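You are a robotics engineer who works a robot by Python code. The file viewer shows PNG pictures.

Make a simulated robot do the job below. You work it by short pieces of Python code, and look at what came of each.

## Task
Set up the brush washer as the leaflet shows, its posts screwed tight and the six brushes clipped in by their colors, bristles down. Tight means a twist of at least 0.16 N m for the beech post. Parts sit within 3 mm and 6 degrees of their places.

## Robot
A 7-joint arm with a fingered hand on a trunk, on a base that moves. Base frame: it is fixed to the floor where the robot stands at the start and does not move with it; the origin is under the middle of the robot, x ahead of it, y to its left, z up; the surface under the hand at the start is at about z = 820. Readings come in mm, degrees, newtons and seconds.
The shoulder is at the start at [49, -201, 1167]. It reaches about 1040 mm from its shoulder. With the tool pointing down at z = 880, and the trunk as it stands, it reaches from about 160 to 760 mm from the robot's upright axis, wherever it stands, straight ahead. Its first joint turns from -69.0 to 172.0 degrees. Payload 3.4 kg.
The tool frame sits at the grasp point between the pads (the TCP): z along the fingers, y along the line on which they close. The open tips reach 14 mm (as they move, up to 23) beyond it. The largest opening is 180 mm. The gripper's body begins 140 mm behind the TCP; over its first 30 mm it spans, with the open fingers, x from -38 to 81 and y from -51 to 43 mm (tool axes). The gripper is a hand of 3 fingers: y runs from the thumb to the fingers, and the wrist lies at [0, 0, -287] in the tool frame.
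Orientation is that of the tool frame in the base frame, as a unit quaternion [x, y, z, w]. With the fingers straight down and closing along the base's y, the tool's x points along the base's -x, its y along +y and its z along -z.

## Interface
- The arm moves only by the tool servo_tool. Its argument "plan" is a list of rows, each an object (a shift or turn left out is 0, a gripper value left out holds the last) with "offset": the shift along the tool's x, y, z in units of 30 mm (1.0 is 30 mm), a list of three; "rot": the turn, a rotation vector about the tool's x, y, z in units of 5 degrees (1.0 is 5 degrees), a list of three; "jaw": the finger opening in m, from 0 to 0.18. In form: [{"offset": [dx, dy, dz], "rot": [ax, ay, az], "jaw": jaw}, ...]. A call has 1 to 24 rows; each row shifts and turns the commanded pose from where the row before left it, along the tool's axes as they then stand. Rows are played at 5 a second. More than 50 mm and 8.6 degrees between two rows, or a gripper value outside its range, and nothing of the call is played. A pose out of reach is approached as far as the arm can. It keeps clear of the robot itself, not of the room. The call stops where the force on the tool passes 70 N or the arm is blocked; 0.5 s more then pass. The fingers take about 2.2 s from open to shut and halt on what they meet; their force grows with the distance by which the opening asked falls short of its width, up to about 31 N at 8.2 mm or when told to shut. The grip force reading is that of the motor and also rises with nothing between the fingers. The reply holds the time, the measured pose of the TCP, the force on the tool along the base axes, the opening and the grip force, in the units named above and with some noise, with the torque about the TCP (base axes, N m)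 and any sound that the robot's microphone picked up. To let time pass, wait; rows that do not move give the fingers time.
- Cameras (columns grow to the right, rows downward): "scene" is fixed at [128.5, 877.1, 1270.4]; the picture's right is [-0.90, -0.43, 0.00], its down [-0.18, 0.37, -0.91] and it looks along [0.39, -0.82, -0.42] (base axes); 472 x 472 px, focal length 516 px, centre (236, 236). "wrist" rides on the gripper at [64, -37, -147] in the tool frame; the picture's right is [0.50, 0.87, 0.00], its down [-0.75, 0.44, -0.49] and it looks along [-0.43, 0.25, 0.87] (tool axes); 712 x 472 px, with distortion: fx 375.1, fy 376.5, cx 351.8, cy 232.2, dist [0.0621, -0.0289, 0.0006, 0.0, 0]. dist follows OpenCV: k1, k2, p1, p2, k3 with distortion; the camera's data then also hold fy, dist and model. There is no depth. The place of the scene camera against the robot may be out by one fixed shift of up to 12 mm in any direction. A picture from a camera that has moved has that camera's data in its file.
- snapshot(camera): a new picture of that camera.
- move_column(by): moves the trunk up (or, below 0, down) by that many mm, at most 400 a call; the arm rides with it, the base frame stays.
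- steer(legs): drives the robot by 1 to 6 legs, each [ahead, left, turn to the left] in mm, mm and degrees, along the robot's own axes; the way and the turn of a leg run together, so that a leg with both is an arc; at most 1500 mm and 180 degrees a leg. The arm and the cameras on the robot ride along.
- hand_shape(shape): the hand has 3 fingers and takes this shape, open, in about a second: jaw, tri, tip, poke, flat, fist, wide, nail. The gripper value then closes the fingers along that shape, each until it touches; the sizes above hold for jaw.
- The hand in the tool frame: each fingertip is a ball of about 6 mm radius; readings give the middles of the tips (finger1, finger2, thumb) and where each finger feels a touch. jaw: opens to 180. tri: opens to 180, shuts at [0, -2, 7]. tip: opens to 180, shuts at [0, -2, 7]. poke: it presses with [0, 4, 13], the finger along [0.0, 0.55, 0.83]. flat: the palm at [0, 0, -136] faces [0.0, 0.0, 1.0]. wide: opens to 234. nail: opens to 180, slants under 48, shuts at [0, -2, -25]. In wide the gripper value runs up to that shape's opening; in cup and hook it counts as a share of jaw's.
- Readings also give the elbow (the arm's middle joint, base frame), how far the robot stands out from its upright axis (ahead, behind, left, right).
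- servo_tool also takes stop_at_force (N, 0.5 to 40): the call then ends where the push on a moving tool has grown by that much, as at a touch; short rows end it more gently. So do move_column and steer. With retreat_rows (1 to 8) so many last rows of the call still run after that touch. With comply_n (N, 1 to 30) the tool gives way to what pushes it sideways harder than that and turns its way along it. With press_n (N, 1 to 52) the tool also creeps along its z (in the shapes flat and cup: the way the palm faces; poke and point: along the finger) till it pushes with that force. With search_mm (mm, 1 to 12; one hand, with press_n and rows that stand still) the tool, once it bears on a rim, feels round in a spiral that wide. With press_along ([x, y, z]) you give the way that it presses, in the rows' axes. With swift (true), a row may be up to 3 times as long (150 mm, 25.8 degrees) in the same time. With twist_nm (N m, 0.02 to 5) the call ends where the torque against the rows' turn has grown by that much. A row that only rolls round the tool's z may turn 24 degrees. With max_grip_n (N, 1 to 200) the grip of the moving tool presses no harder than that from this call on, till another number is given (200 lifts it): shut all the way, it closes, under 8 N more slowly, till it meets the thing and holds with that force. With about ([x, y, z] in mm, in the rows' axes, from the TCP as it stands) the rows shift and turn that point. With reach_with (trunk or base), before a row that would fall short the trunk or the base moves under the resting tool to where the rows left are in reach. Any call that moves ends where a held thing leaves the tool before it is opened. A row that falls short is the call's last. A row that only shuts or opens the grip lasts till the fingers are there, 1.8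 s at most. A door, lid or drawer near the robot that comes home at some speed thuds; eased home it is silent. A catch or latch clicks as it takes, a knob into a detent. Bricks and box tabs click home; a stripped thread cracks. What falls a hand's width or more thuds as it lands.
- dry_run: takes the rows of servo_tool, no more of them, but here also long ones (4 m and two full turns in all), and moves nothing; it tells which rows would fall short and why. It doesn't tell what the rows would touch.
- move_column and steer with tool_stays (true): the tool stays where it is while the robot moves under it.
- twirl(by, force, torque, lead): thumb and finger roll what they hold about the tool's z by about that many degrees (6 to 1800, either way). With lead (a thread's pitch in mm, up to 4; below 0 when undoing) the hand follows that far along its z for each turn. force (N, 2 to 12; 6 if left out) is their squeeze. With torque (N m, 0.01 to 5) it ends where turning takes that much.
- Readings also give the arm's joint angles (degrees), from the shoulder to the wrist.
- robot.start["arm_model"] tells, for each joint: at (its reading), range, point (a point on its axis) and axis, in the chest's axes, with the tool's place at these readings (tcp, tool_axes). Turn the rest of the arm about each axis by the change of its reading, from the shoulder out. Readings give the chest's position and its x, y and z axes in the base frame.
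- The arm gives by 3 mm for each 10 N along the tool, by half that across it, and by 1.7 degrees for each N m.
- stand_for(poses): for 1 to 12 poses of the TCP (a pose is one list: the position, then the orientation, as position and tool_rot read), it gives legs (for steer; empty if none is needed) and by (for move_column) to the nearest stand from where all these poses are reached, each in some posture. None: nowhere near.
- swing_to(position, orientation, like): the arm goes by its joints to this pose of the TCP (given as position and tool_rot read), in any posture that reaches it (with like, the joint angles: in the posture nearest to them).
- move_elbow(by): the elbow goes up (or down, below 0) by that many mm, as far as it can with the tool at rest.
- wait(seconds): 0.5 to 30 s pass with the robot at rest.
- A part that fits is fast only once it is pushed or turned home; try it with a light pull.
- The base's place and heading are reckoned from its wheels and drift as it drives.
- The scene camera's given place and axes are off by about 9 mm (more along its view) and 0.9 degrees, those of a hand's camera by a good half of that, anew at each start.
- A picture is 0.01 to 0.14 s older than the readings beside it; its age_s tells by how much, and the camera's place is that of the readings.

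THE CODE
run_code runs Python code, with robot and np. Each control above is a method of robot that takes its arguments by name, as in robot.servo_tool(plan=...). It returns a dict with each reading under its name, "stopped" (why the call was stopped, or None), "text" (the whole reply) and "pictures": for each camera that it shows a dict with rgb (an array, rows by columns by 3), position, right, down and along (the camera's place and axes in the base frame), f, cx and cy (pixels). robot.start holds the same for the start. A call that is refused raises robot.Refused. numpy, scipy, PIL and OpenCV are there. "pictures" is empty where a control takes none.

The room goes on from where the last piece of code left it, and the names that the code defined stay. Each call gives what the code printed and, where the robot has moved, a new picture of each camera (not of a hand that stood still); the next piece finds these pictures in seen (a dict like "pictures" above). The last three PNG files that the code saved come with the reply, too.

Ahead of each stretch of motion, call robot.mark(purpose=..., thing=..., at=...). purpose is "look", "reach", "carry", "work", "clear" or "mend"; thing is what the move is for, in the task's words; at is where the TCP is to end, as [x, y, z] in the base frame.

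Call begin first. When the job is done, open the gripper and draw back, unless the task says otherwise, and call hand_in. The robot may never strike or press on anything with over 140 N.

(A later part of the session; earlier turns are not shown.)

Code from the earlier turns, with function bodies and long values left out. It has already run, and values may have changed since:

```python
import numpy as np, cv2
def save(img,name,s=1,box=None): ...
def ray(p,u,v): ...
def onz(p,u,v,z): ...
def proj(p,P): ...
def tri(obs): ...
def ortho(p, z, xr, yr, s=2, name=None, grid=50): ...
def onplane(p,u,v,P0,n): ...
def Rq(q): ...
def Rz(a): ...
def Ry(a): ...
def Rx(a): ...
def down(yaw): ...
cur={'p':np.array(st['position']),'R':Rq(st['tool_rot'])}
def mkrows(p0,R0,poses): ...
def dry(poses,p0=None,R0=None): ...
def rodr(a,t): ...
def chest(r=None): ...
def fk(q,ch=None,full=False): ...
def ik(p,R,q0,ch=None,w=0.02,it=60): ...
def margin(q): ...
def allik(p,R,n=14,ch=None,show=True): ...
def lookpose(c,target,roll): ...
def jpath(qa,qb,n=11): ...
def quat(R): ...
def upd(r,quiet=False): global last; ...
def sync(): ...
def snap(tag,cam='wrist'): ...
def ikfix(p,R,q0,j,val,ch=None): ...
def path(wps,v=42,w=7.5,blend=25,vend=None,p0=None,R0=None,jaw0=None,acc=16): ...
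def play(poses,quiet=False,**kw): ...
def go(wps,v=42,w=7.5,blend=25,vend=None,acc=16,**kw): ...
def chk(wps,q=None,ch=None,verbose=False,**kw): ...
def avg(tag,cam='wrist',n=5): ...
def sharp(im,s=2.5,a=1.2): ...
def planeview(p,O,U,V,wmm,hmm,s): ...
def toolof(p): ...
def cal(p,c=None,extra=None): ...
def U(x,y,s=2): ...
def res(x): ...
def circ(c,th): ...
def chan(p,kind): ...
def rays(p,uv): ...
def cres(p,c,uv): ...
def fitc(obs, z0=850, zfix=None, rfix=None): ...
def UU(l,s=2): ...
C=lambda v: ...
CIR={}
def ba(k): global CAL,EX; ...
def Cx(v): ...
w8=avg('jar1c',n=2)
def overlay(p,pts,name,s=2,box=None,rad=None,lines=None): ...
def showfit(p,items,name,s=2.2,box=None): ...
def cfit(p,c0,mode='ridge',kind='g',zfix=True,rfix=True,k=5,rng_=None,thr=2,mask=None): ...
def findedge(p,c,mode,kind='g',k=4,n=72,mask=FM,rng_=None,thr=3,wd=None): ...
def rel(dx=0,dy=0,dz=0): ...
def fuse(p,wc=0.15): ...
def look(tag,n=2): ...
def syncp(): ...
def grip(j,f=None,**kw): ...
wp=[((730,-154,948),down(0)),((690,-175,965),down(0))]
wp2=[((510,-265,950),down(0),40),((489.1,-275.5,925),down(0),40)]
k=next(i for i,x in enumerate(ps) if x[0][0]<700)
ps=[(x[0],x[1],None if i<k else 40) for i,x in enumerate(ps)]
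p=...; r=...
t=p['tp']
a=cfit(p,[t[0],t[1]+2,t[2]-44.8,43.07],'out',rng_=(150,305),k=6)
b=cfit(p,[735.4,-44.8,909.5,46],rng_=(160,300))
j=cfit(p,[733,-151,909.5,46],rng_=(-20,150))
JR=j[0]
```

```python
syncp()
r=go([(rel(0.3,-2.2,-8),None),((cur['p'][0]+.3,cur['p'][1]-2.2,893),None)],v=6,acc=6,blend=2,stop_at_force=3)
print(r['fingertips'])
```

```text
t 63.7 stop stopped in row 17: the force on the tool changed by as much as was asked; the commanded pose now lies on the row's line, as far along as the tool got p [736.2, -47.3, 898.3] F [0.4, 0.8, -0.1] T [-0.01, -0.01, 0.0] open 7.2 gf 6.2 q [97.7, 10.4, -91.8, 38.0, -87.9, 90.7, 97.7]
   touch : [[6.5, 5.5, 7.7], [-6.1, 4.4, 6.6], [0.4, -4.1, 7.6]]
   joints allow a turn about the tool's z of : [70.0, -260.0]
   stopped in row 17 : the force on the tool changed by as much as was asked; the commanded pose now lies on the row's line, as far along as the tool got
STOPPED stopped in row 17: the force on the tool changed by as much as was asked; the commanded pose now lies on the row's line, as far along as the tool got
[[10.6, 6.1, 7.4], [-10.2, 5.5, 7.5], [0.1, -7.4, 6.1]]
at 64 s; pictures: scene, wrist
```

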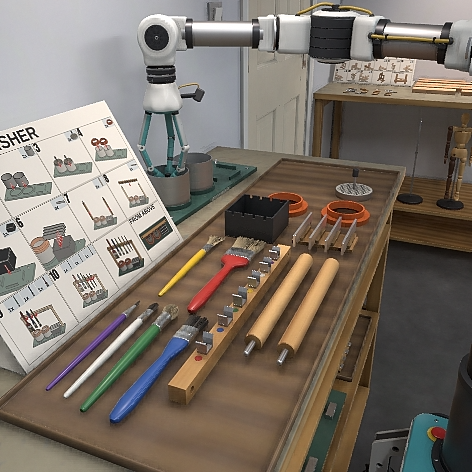

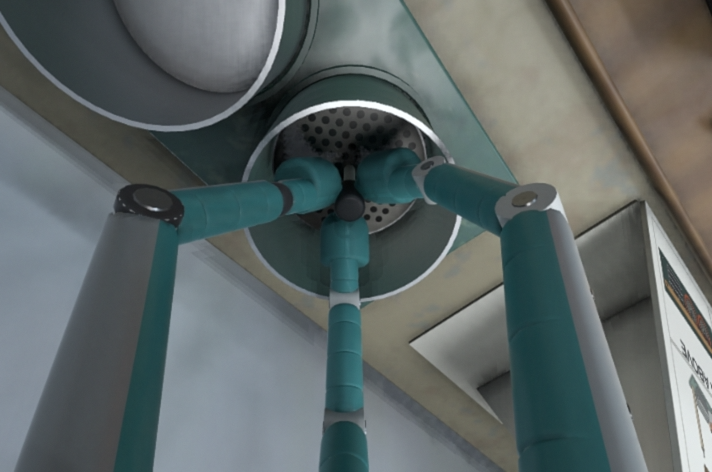

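```python
robot.mark(purpose='clear',thing='first sieve',at=[736,-47,945])
grip(32)
robot.mark(purpose='reach',thing='second sieve',at=[373,-280.5,888])
go([((735,-47,950),down(20)),((660,-100,965),down(16)),((400,-265,955),down(0)),((373.2,-280.5,922),down(0))],blend=15)
p=look('sv2',1);a=cfit(p,CIR['sv2'][0],'out');print(a[0],len(a[1]))
syncp();go([((a[0][0],a[0][1]-2,888),down(0))],v=16)
r=grip(0,8)
if r['gripper_force']>4 and r['opening']>4:
    robot.mark(purpose='carry',thing='second sieve',at=[733.5,-153,898])
    r=go([((377,-279,955),down(0)),((560,-225,995),down(5)),((712,-163,998),down(10)),((733.8,-153,986),down(10))],blend=20);print(r['fingertips'])
    p=look('sv2 over');t=p['tp']
    a=cfit(p,[t[0],t[1]+2,t[2]-44.5,43.07],'out',rng_=(140,295),k=6);b=cfit(p,JR,rng_=(150,290));print(a[0],len(a[1]),a[2],b[0],len(b[1]),b[2])
    showfit(p,[a[:2],b[:2]],'a.png',2.2)
```

```text
t 64.9 stop None p [736.4, -47.4, 898.4] F [0.2, -0.1, -0.1] T [0.01, 0.03, 0.01] open 31.6 gf 0.1 q [97.7, 10.4, -91.8, 38.1, -87.9, 90.6, 97.7]
   mean force : [0.08, -0.02, -0.06]
   joints allow a turn about the tool's z of : [70.0, -260.0]
  err [ 0.2 -0.1  0.1] [0.11 0.02 0.  ] rows 1
  tips [[20.0, 10.6, 8.6], [-19.5, 11.4, 6.7], [0.7, -21.9, 7.7]]
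t 68.2 stop None p [374.0, -282.9, 920.6] F [-0.4, 0.0, -0.4] T [0.0, 0.02, 0.02] open 31.5 gf 0.0 q [100.5, 76.9, -88.2, 126.1, -85.2, 94.7, 139.0]
   joints allow a turn about the tool's z of : [30.0, -310.0]
  err [ 0.8 -2.4 -1.4] [ 0.34 -0.11  0.34] rows 14
[ 373.28 -278.84  843.64   43.06] 57
t 69.3 stop None p [373.2, -279.6, 888.6] F [-0.4, -0.2, 0.0] T [-0.02, -0.01, -0.01] open 31.5 gf 0.0 q [97.1, 76.8, -89.8, 126.6, -88.7, 91.2, 139.4]
   joints allow a turn about the tool's z of : [30.0, -310.0]
  err [-0.08  1.24  0.6 ] [0.34 0.   0.46] rows 3
t 70.8 stop None p [373.1, -279.2, 888.3] F [0.3, 0.9, 0.3] T [0.01, 0.01, 0.01] open 11.1 gf 7.7 q [97.0, 76.8, -89.8, 126.7, -88.8, 91.1, 139.5]
   mean force : [-0.1, -0.01, 0.23]
   touch : [[7.1, 3.9, 6.6], [-6.3, 3.5, 7.1], [-0.2, -5.3, 7.2]]
   joints allow a turn about the tool's z of : [30.0, -310.0]
  err [-0.18  1.64  0.3 ] [0.34 0.   0.34] rows 1
  tips [[10.1, 6.5, 7.3], [-10.4, 5.8, 6.5], [0.3, -10.9, 7.2]]
t 74.3 stop None p [732.5, -149.8, 986.2] F [0.3, -0.5, -0.3] T [0.0, -0.05, 0.0] open 11.1 gf 7.6 q [103.7, 21.2, -88.9, 43.1, -87.9, 98.2, 102.0]
   touch : [[6.8, 3.8, 7.1], [-5.1, 4.2, 7.4], [-0.4, -5.7, 6.8]]
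   joints allow a turn about the tool's z of : [70.0, -270.0]
  err [-1.3  3.2  0.2] [ 0.01 -0.11  0.1 ] rows 13
[[10.1, 6.5, 7.3], [-10.4, 5.8, 6.5], [0.1, -10.0, 5.9]]
[ 732.25 -149.23  941.7    43.07] 75 0.1 [ 733.67 -151.86  909.5    46.  ] 80 0.1
at 74 s; pictures: scene, wrist, a.png
```

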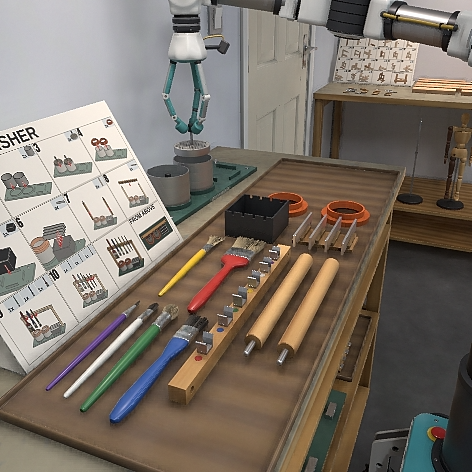

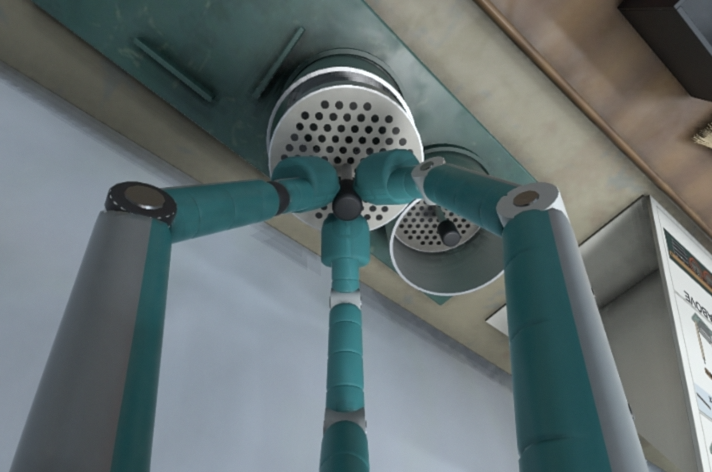

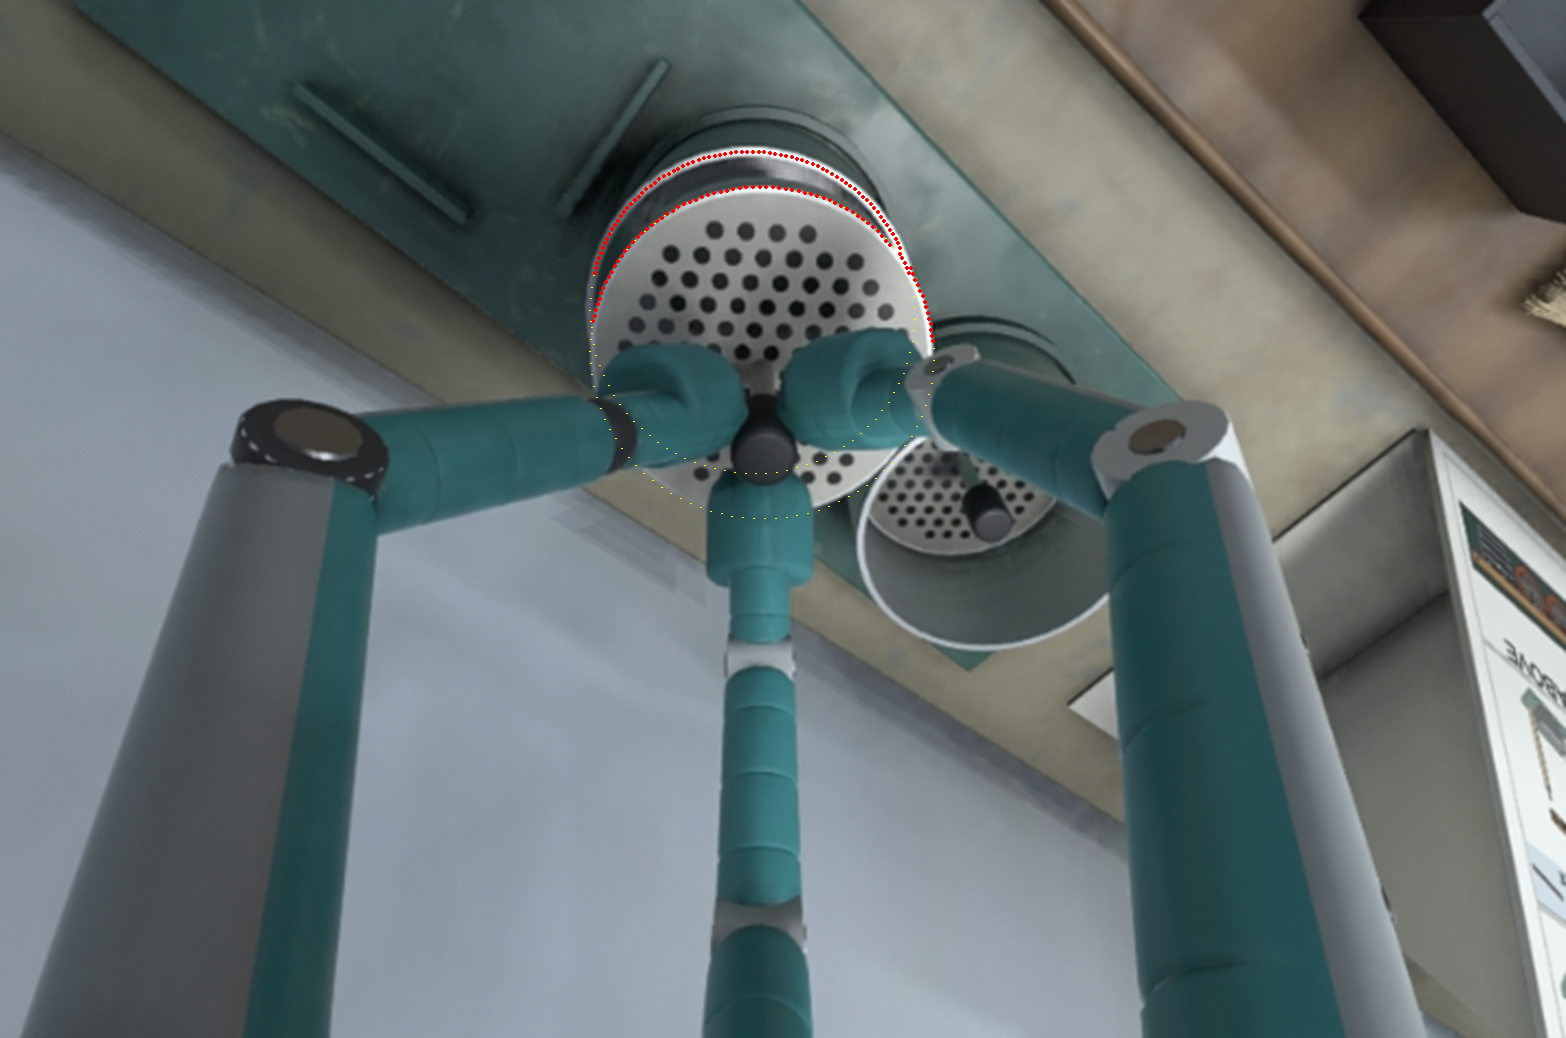

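```python
syncp()
r=go([(rel(1.2,-2.1,-8),None),((cur['p'][0]+1.2,cur['p'][1]-2.1,893),None)],v=6,acc=6,blend=2,stop_at_force=3)
if abs(r['position'][2]-898)<2.5:
    robot.mark(purpose='clear',thing='second sieve',at=[733,-152,945])
    grip(32)
    robot.mark(purpose='reach',thing='first rim',at=[491.5,-134.5,853])
    ps=path([((732,-152,948),down(10)),((660,-148,955),down(10)),((510,-136,925),down(5)),((491.5,-134.5,900),down(0))],blend=15)
    k=next(i for i,x in enumerate(ps) if x[0][2]>940)
    r=play([(x[0],x[1],None if i<k else 100) for i,x in enumerate(ps)]);print(r['fingertips'])
    p=look('rim1');a=cfit(p,CIR['c1'][0],kind='o');print(a[0],len(a[1]),a[2]);showfit(p,[a[:2]],'a.png',2.2);wc1=p
```

```text
t 78.8 stop stopped in row 16: the force on the tool changed by as much as was asked; the commanded pose now lies on the row's line, as far along as the tool got p [736.3, -152.0, 898.4] F [-0.1, -0.4, 0.1] T [0.03, -0.01, -0.02] open 11.1 gf 7.8 q [96.9, 22.4, -89.9, 45.2, -89.6, 91.2, 102.7]
   touch : [[5.7, 3.9, 6.9], [-6.0, 4.6, 6.9], [-0.1, -5.9, 6.9]]
   joints allow a turn about the tool's z of : [70.0, -270.0]
   stopped in row 16 : the force on the tool changed by as much as was asked; the commanded pose now lies on the row's line, as far along as the tool got
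STOPPED stopped in row 16: the force on the tool changed by as much as was asked; the commanded pose now lies on the row's line, as far along as the tool got
t 80.1 stop None p [736.1, -152.5, 898.1] F [0.1, -1.3, 0.3] T [0.0, -0.02, 0.0] open 32.3 gf 0.1 q [96.9, 22.5, -89.9, 45.4, -89.6, 91.2, 102.7]
   mean force : [-0.3, -0.08, 0.37]
   touch : [None, [-37.8, 22.0, -9.2], None]
   joints allow a turn about the tool's z of : [70.0, -270.0]
  err [-0.2 -0.5 -0.3] [ 0.01 -0.11 -0.  ] rows 1
  tips [[19.6, 10.4, 6.7], [-18.7, 11.4, 6.8], [-0.6, -22.0, 7.5]]
t 82.6 stop None p [490.2, -136.6, 898.7] F [-0.8, 0.2, -0.7] T [0.02, 0.02, 0.02] open 99.1 gf 0.1 q [96.7, 45.7, -89.2, 105.7, -88.8, 92.0, 150.0]
   joints allow a turn about the tool's z of : [20.0, -320.0]
  err [-1.3 -2.1 -1.3] [-0.34  0.23  0.  ] rows 10
[[47.6, 28.3, 6.9], [-49.2, 27.8, 6.5], [-0.5, -55.7, 7.1]]
[ 491.29 -135.27  851.65   37.38] 79 0.09
at 83 s; pictures: scene, wrist, a.png
```

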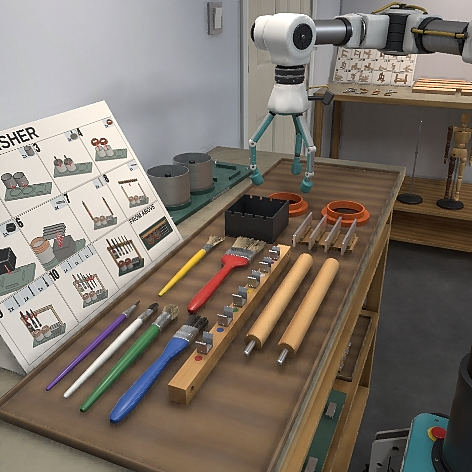

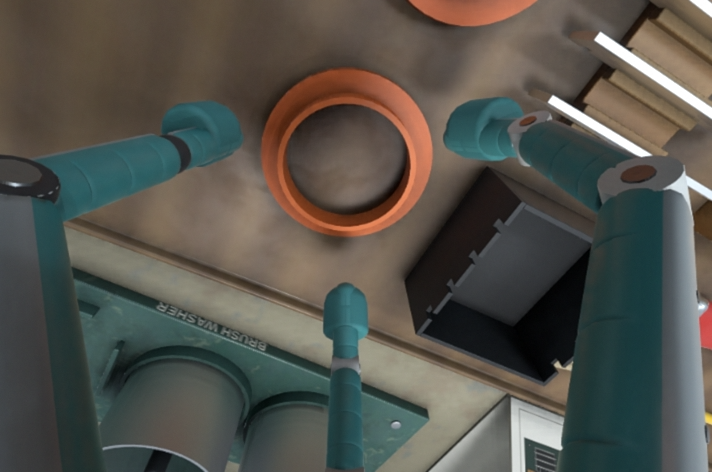

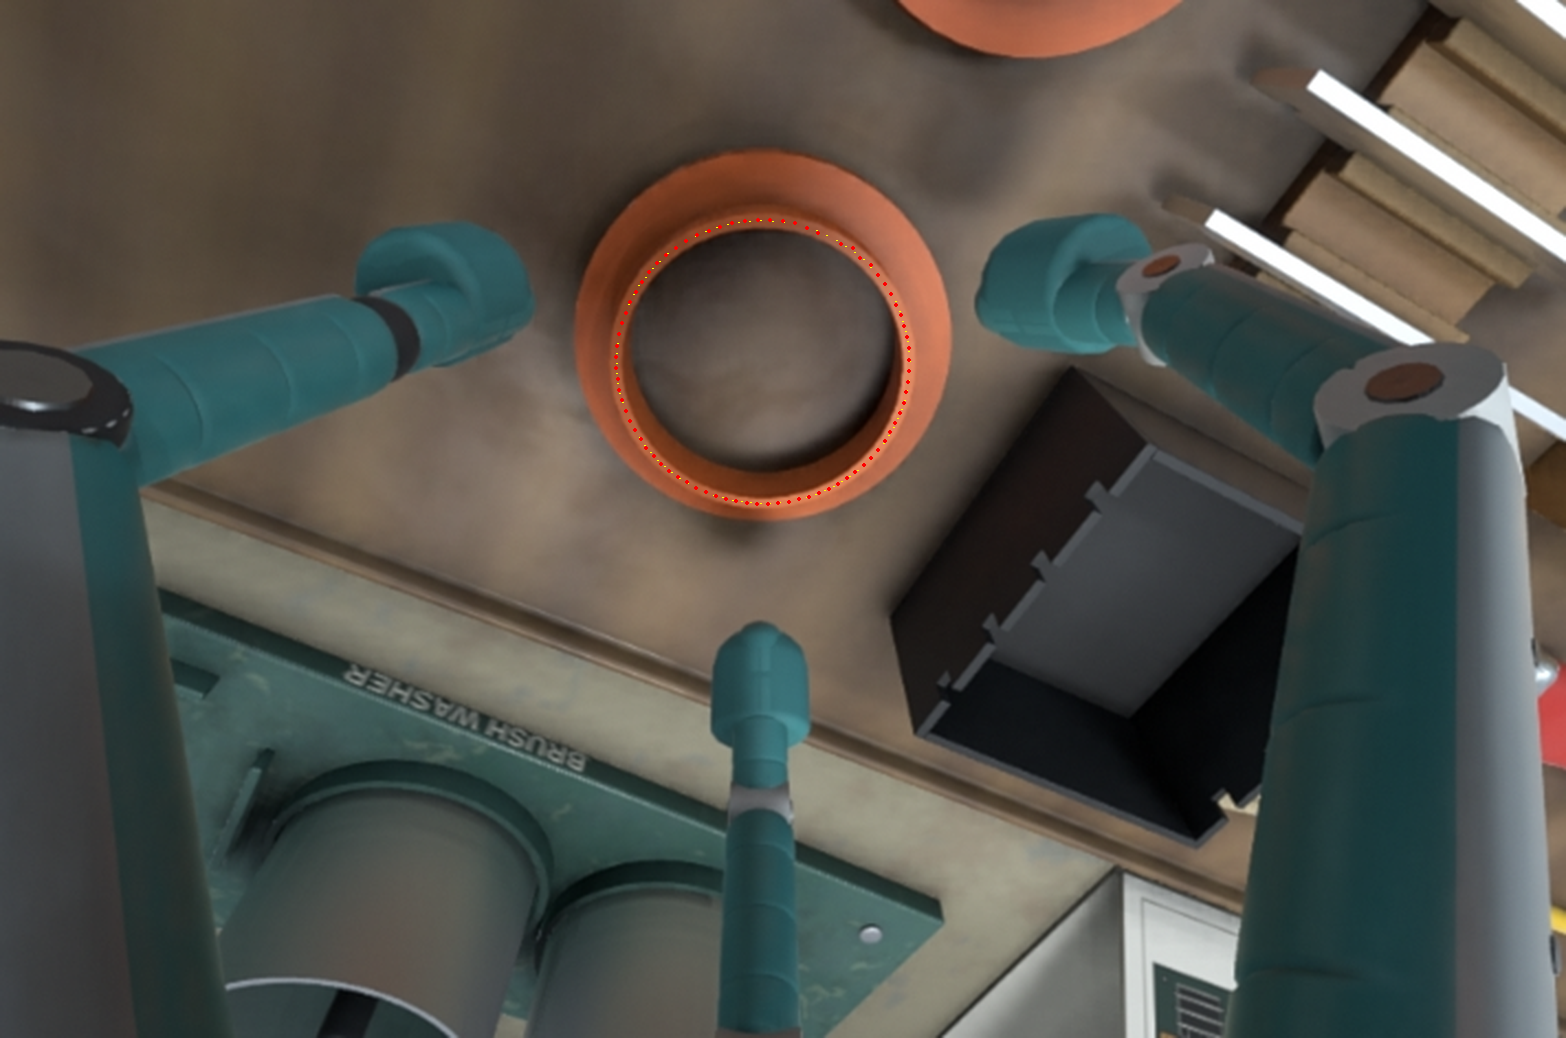

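```python
for z in (836,838,840,842,844):
    a=cfit(wc1,[491.3,-135.3,z,50.5],'out',kind='o',rfix=False,rng_=(-40,100),k=3,thr=5);print(z,a[0],len(a[1]),a[2])
a=cfit(wc1,[491.3,-135.3,840,50.5],'out',kind='o',rfix=False,k=3,thr=5);print(a[0])
p=Cx('w6');L=[circ([491.5,-134.5,z,r_],np.linspace(0,6.3,60)) for z,r_ in((851.7,39),(840,50.5),(827,50.5))]
overlay(cal(w8),[],'a.png',8,(105,315,240,420),lines=L)
```

```text
836 [ 492.08 -134.87  836.     51.05] 80 0.01
838 [ 491.48 -135.2   838.     50.59] 80 0.09
840 [ 490.88 -135.53  840.     50.12] 80 0.05
842 [ 490.29 -135.84  842.     49.64] 80 0.01
numpy/_core/fromnumeric.py:3860: RuntimeWarning: Mean of empty slice.
  return _methods._mean(a, axis=axis, dtype=dtype,
numpy/_core/_methods.py:144: RuntimeWarning: invalid value encountered in scalar divide
  ret = ret.dtype.type(ret / rcount)
844 [ 491.3 -135.3  844.    50.5] 0 nan
[ 490.76 -135.57  840.     50.17]
at 83 s; pictures: a.png
```

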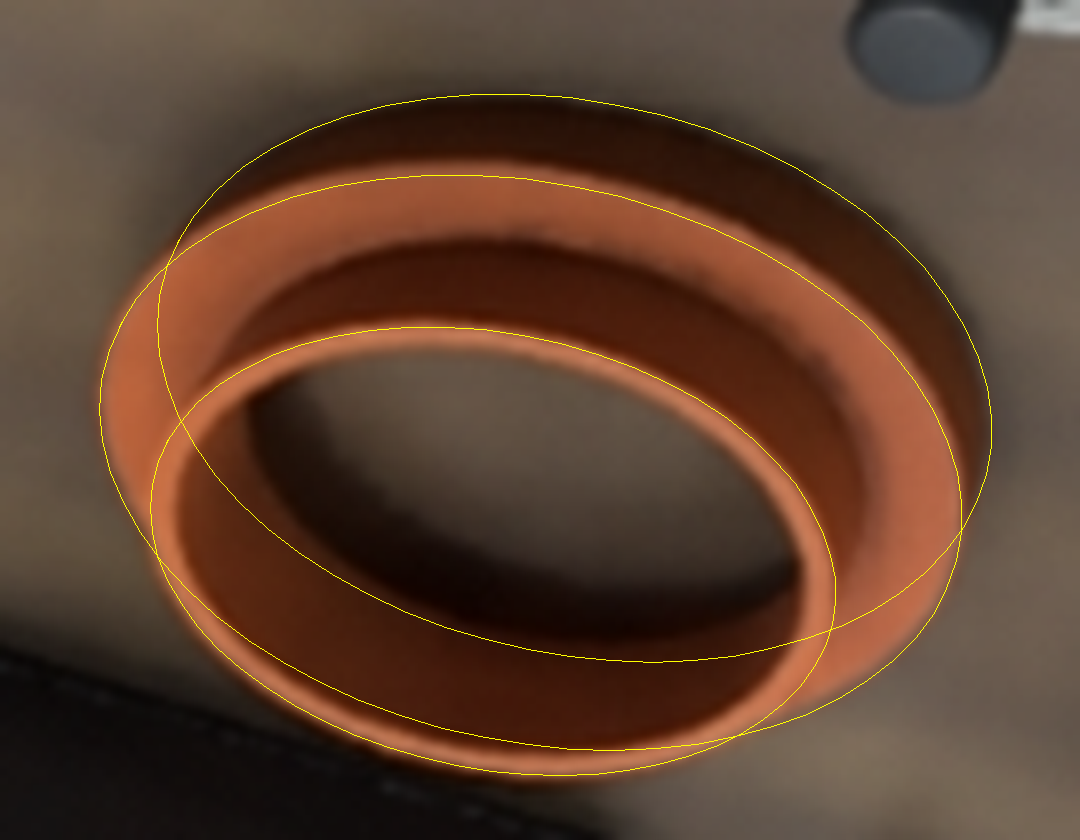

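```python
syncp();go([((491.2,-135.5,854.5),down(0))],v=16)
r=grip(0,8)
if r['gripper_force']>4:
    ZG=r['position'][2]
    robot.mark(purpose='carry',thing='first rim',at=[735,-45,929])
    r=go([((495,-135,925),down(0)),((600,-105,962),down(10)),((720,-55,962),down(20)),((735.2,-45.5,952),down(20))],blend=20);print(r['fingertips'])
    p=look('rim1 over');t=p['tp']
    a=cfit(p,[t[0],t[1]+1,t[2]+851.65-ZG,37.4],kind='o',k=7);print(a[0],len(a[1]),a[2])
    b=cfit(p,JR,rng_=(-20,150));print(b[0],len(b[1]))
    showfit(p,[a[:2],b[:2],([735.2,-44.5,909.5,46],None)],'a.png',2.2)
```

```text
t 83.8 stop None p [492.6, -134.5, 856.5] F [0.2, -0.2, -0.3] T [0.02, 0.01, 0.0] open 99.1 gf 0.1 q [92.8, 45.3, -90.7, 105.1, -92.5, 88.6, 149.8]
   joints allow a turn about the tool's z of : [20.0, -320.0]
  err [1.4 1.  2. ] [-0.34  0.34  0.  ] rows 4
t 85.4 stop None p [492.7, -134.4, 856.6] F [0.1, 0.1, 0.8] T [-0.02, 0.0, 0.0] open 72.1 gf 8.5 q [92.8, 45.3, -90.7, 105.1, -92.5, 88.6, 149.8]
   mean force : [0.17, 0.11, 0.17]
   touch : [[33.4, 20.5, 6.7], [-33.9, 19.2, 7.1], [-0.8, -37.5, 6.2]]
   joints allow a turn about the tool's z of : [20.0, -320.0]
  err [1.5 1.1 2.1] [-0.34  0.23  0.  ] rows 1
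  tips [[37.0, 22.0, 7.1], [-37.4, 22.3, 7.3], [-0.6, -41.5, 6.9]]
t 88.2 stop None p [734.7, -43.1, 952.8] F [0.2, 0.6, 0.9] T [0.0, -0.01, 0.05] open 72.2 gf 8.2 q [101.2, 9.1, -88.6, 35.9, -88.8, 96.2, 97.0]
   touch : [[34.3, 20.1, 7.1], [-34.2, 20.1, 7.7], [-1.2, -37.4, 7.5]]
   joints allow a turn about the tool's z of : [70.0, -260.0]
  err [-0.5  2.4  0.8] [-0.31  0.41 -0.19] rows 11
[[37.0, 22.0, 7.1], [-37.4, 22.3, 7.3], [-0.6, -41.5, 6.9]]
[734.11 -41.9  947.85  37.73] 71 0.1
[ 733.94 -150.22  909.5    46.  ] 71
at 88 s; pictures: scene, wrist, a.png
```

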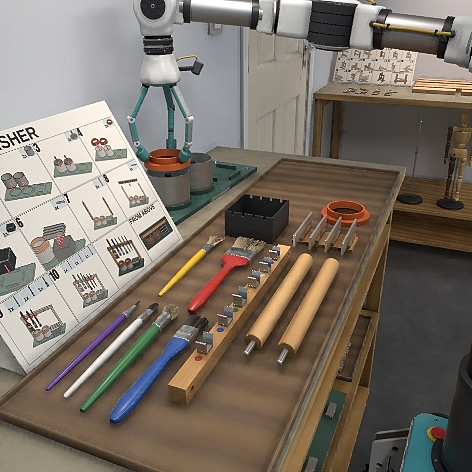

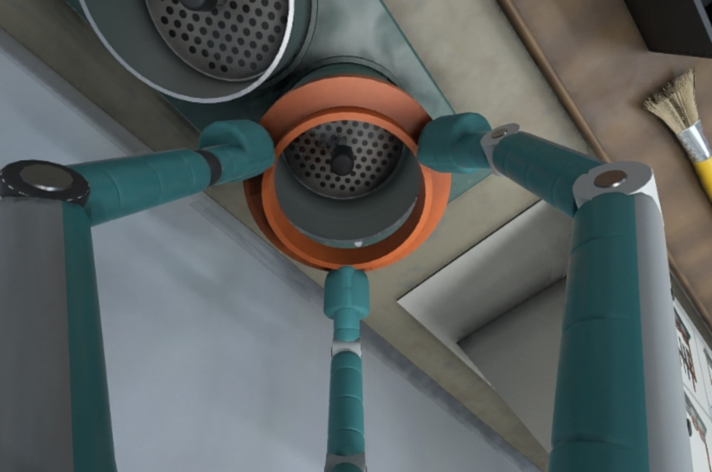

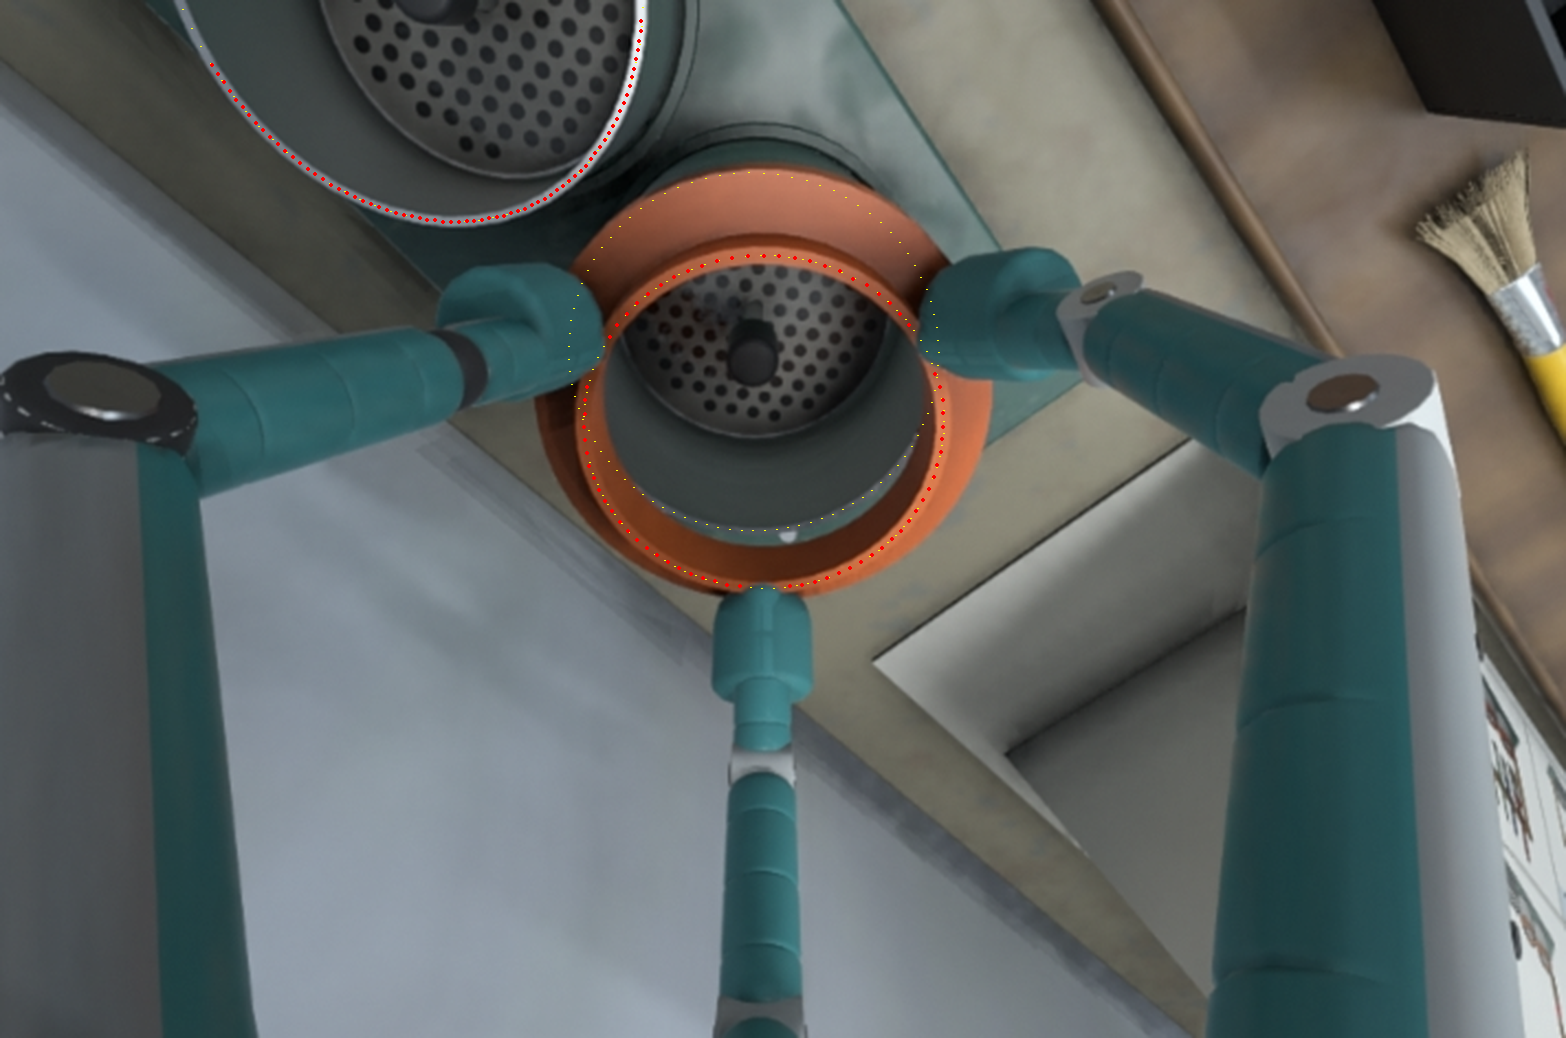

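```python
syncp()
r=go([(rel(1.0,-2.0,-6),None),(rel(1.0,-2.0,-27),None)],v=4,acc=4,blend=2,stop_at_force=3.5);print(r['fingertips'])
p=look('rim1 set');t=p['tp'];a=cfit(p,[t[0],t[1]+1,t[2]-5,37.6],kind='o',k=7);print(a[0]);save(p['rgb'],'a.png',2)
```

```text
t 90.6 stop stopped in row 8: the force on the tool changed by as much as was asked; the commanded pose now lies on the row's line, as far along as the tool got p [736.6, -45.4, 927.9] F [-1.0, 1.0, 1.9] T [0.0, -0.01, -0.03] open 72.2 gf 7.9 q [99.3, 9.9, -89.0, 37.1, -89.3, 93.9, 97.0]
   touch : [[34.1, 20.4, 6.9], [-33.6, 18.7, 7.7], [-1.4, -37.9, 6.9]]
   joints allow a turn about the tool's z of : [70.0, -260.0]
   heard : snap
   stopped in row 8 : the force on the tool changed by as much as was asked; the commanded pose now lies on the row's line, as far along as the tool got
STOPPED stopped in row 8: the force on the tool changed by as much as was asked; the commanded pose now lies on the row's line, as far along as the tool got
[[37.0, 22.0, 7.1], [-37.5, 20.3, 6.9], [-0.9, -42.0, 6.9]]
[736.43 -44.31 922.9   37.6 ]
at 91 s; pictures: scene, wrist, a.png
```

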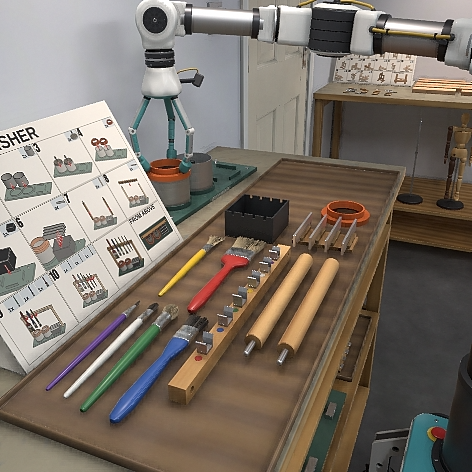

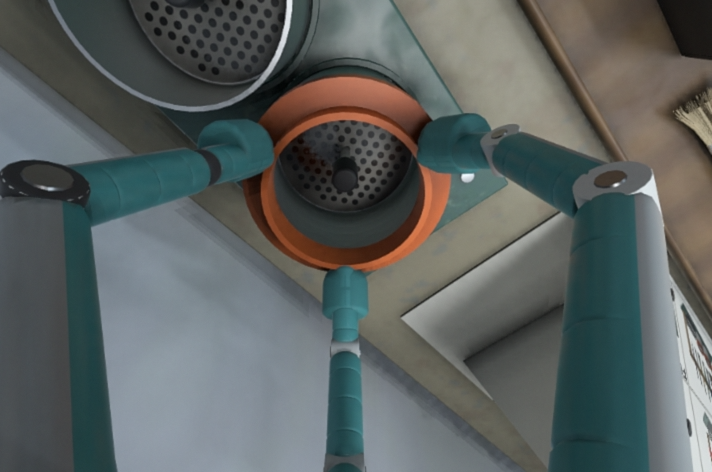

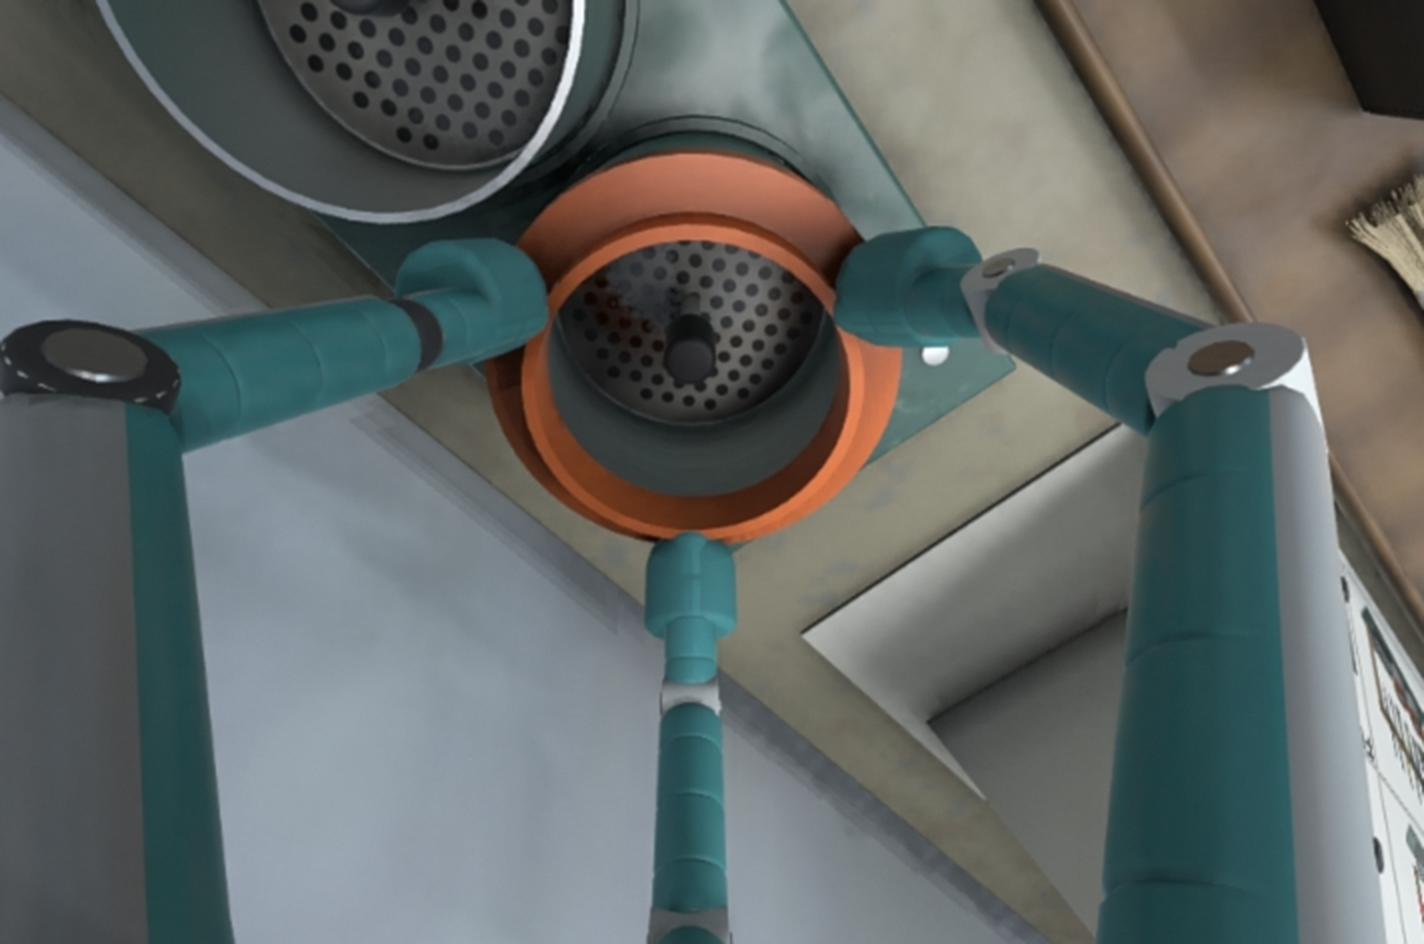

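```python
robot.mark(purpose='clear',thing='first rim',at=[736,-45,960])
grip(98)
robot.mark(purpose='reach',thing='second rim',at=[357,-141,855])
wp=[((735,-46,962),down(20)),((650,-70,968),down(18)),((390,-138,935),down(8)),((356.8,-141,895),down(8))];chk(wp)
go(wp,blend=15)
p=look('rim2');a=cfit(p,CIR['c2'][0],kind='o');print(a[0],len(a[1]),a[2]);wc2=p;save(p['rgb'],'b.png',2)
syncp();go([((a[0][0],a[0][1]-.5,854),down(8))],v=16)
r=grip(0,8)
if r['gripper_force']>4:
    ZG=r['position'][2]
    robot.mark(purpose='carry',thing='second rim',at=[733.5,-151,928])
    r=go([((360,-143,920),down(8)),((560,-160,962),down(4)),((715,-156,964),down(0)),((733.3,-152.5,953),down(0))],blend=20);print(r['fingertips'])
    p=look('rim2 over');t=p['tp']
    a=cfit(p,[t[0],t[1]+1,t[2]+851.65-ZG,37.6],kind='o',k=7);print(a[0],len(a[1]),a[2])
    b=cfit(p,[733.8,-151,909.5,46],rng_=(-10,70));print(b[0],len(b[1]))
    j=cfit(p,[735.5,-44.5,924,37.6],kind='o',zfix=False,rng_=(-120,60));print(j[0],len(j[1]))
    showfit(p,[a[:2],b[:2],j[:2]],'a.png',2.2)
```

```text
t 92.0 stop None p [736.8, -45.6, 928.8] F [0.2, 0.4, -0.5] T [0.0, 0.02, 0.02] open 96.0 gf 0.1 q [99.3, 10.0, -88.9, 37.3, -89.3, 93.8, 97.1]
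   mean force : [-0.31, 0.07, 0.31]
   joints allow a turn about the tool's z of : [70.0, -260.0]
  err [ 0.2 -0.2  0.9] [0. 0. 0.] rows 1
  tips [[47.1, 26.6, 6.7], [-48.0, 27.4, 6.3], [-0.1, -55.1, 7.8]]
chk worst 0.0 margin 13.9 end q [ 108.53   53.96 -102.32  130.09  -85.3    83.68  157.06]
t 95.1 stop None p [355.2, -140.8, 896.6] F [0.5, 0.1, -0.1] T [-0.01, 0.01, -0.01] open 96.0 gf 0.1 q [96.9, 53.0, -87.5, 130.2, -87.5, 92.5, 159.2]
   joints allow a turn about the tool's z of : [10.0, -330.0]
  err [-1.6  0.2  1.6] [-0.23 -0.02  0.15] rows 13
[ 356.46 -140.7   851.59   37.57] 80 0.2
t 96.4 stop None p [355.6, -141.0, 855.8] F [0.4, 0.8, -0.6] T [-0.02, 0.0, -0.01] open 96.0 gf 0.1 q [93.2, 52.9, -91.0, 129.8, -93.1, 89.1, 159.3]
   joints allow a turn about the tool's z of : [10.0, -330.0]
  err [-0.86  0.2   1.8 ] [-0.12  0.11 -0.43] rows 4
t 97.8 stop None p [356.9, -141.9, 855.8] F [0.0, 0.1, -0.1] T [0.03, 0.01, 0.01] open 72.7 gf 8.4 q [93.1, 53.0, -91.0, 129.7, -93.1, 89.0, 159.2]
   mean force : [0.0, 0.07, -0.16]
   touch : [[34.3, 20.0, 6.5], [-33.6, 19.3, 7.4], [0.2, -38.6, 7.3]]
   joints allow a turn about the tool's z of : [10.0, -330.0]
  err [ 0.44 -0.7   1.8 ] [-0.12  0.11 -0.43] rows 1
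  tips [[36.9, 21.8, 7.2], [-36.9, 21.3, 7.0], [0.0, -41.8, 6.8]]
t 100.9 stop None p [735.9, -150.5, 951.4] F [-0.2, 0.5, -0.1] T [-0.04, 0.0, -0.02] open 72.3 gf 8.0 q [100.4, 21.2, -87.2, 43.0, -90.4, 96.8, 112.2]
   touch : [[33.9, 20.1, 6.9], [-33.3, 18.8, 7.6], [-0.5, -38.2, 7.0]]
   joints allow a turn about the tool's z of : [60.0, -280.0]
  err [ 2.6  2.  -1.6] [-0.23  0.34 -0.34] rows 13
[[36.9, 21.8, 7.2], [-36.1, 19.8, 6.7], [0.0, -41.8, 6.8]]
[ 735.4  -150.1   947.25   37.6 ] 71 0.19
[ 736.99 -151.4   909.5    46.  ] 54
[736.37 -42.44 923.57  37.6 ] 80
at 101 s; pictures: scene, wrist, b.png, a.png
```

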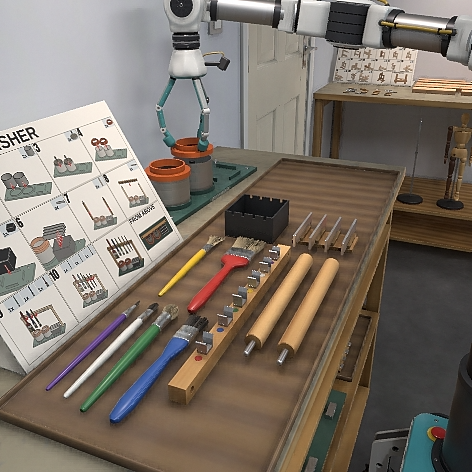

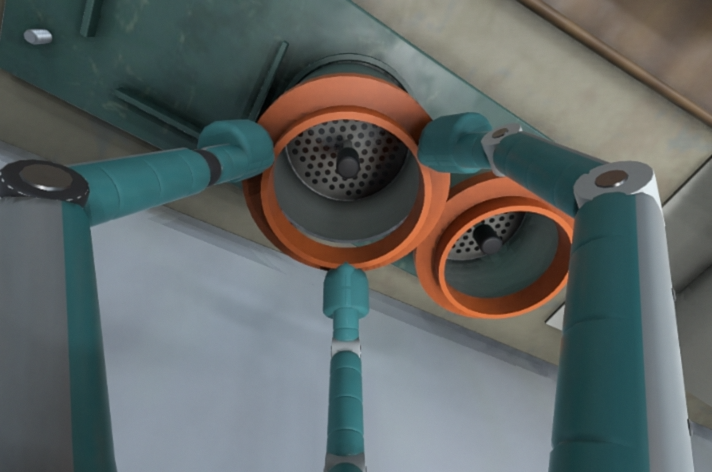

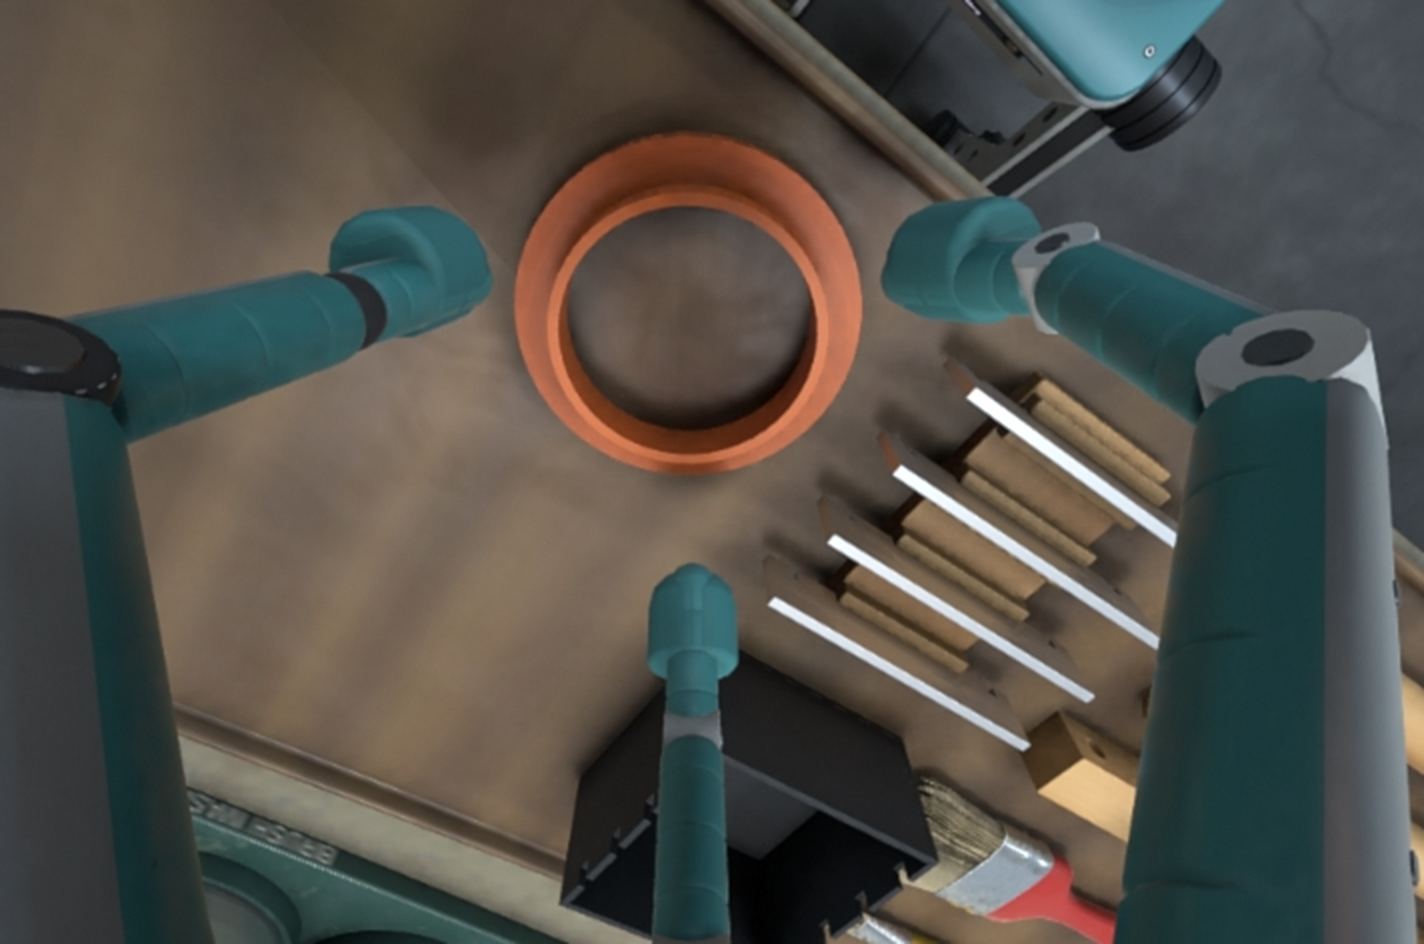

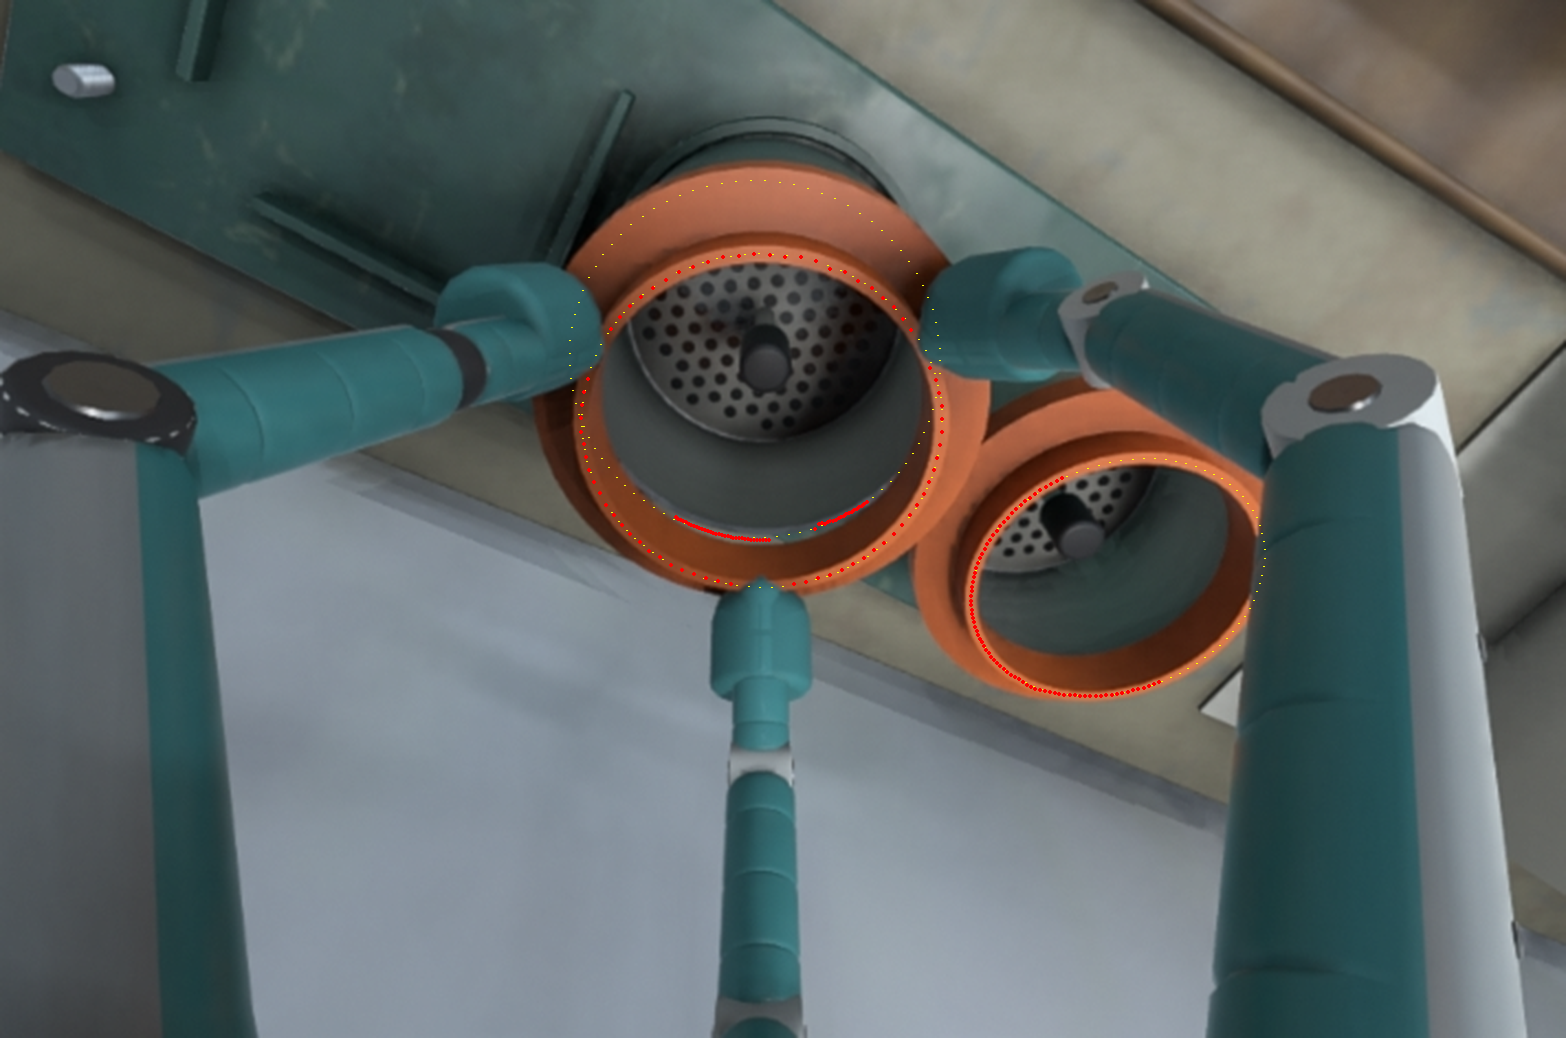

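```python
b=cfit(p,CIR['bR'][0],rng_=(155,255));print(b[0],len(b[1]),b[2])
d=b[0][:2]+np.array([.6,-.3])-a[0][:2];print(d)
syncp()
if np.linalg.norm(d)<4:
    r=go([(rel(d[0]-.8,d[1],-6),None),(rel(d[0]-.8,d[1],-27),None)],v=4,acc=4,blend=2,stop_at_force=3.5);print(r['fingertips'])
```

```text
[ 733.71 -149.97  845.25   49.86] 63 0.19
[-1.09 -0.17]
t 102.9 stop stopped in row 7: the force on the tool changed by as much as was asked; the commanded pose now lies on the row's line, as far along as the tool got p [732.8, -153.4, 935.7] F [0.4, 0.4, 2.5] T [0.04, -0.03, -0.01] open 72.4 gf 7.9 q [99.1, 22.2, -87.3, 44.9, -90.7, 95.4, 113.0]
   touch : [[33.4, 18.6, 6.4], [-33.1, 18.4, 6.6], [0.0, -38.0, 6.7]]
   joints allow a turn about the tool's z of : [60.0, -280.0]
   stopped in row 7 : the force on the tool changed by as much as was asked; the commanded pose now lies on the row's line, as far along as the tool got
STOPPED stopped in row 7: the force on the tool changed by as much as was asked; the commanded pose now lies on the row's line, as far along as the tool got
[[36.9, 21.8, 7.2], [-36.1, 19.8, 6.7], [0.0, -41.8, 6.8]]
at 103 s; pictures: scene, wrist
```

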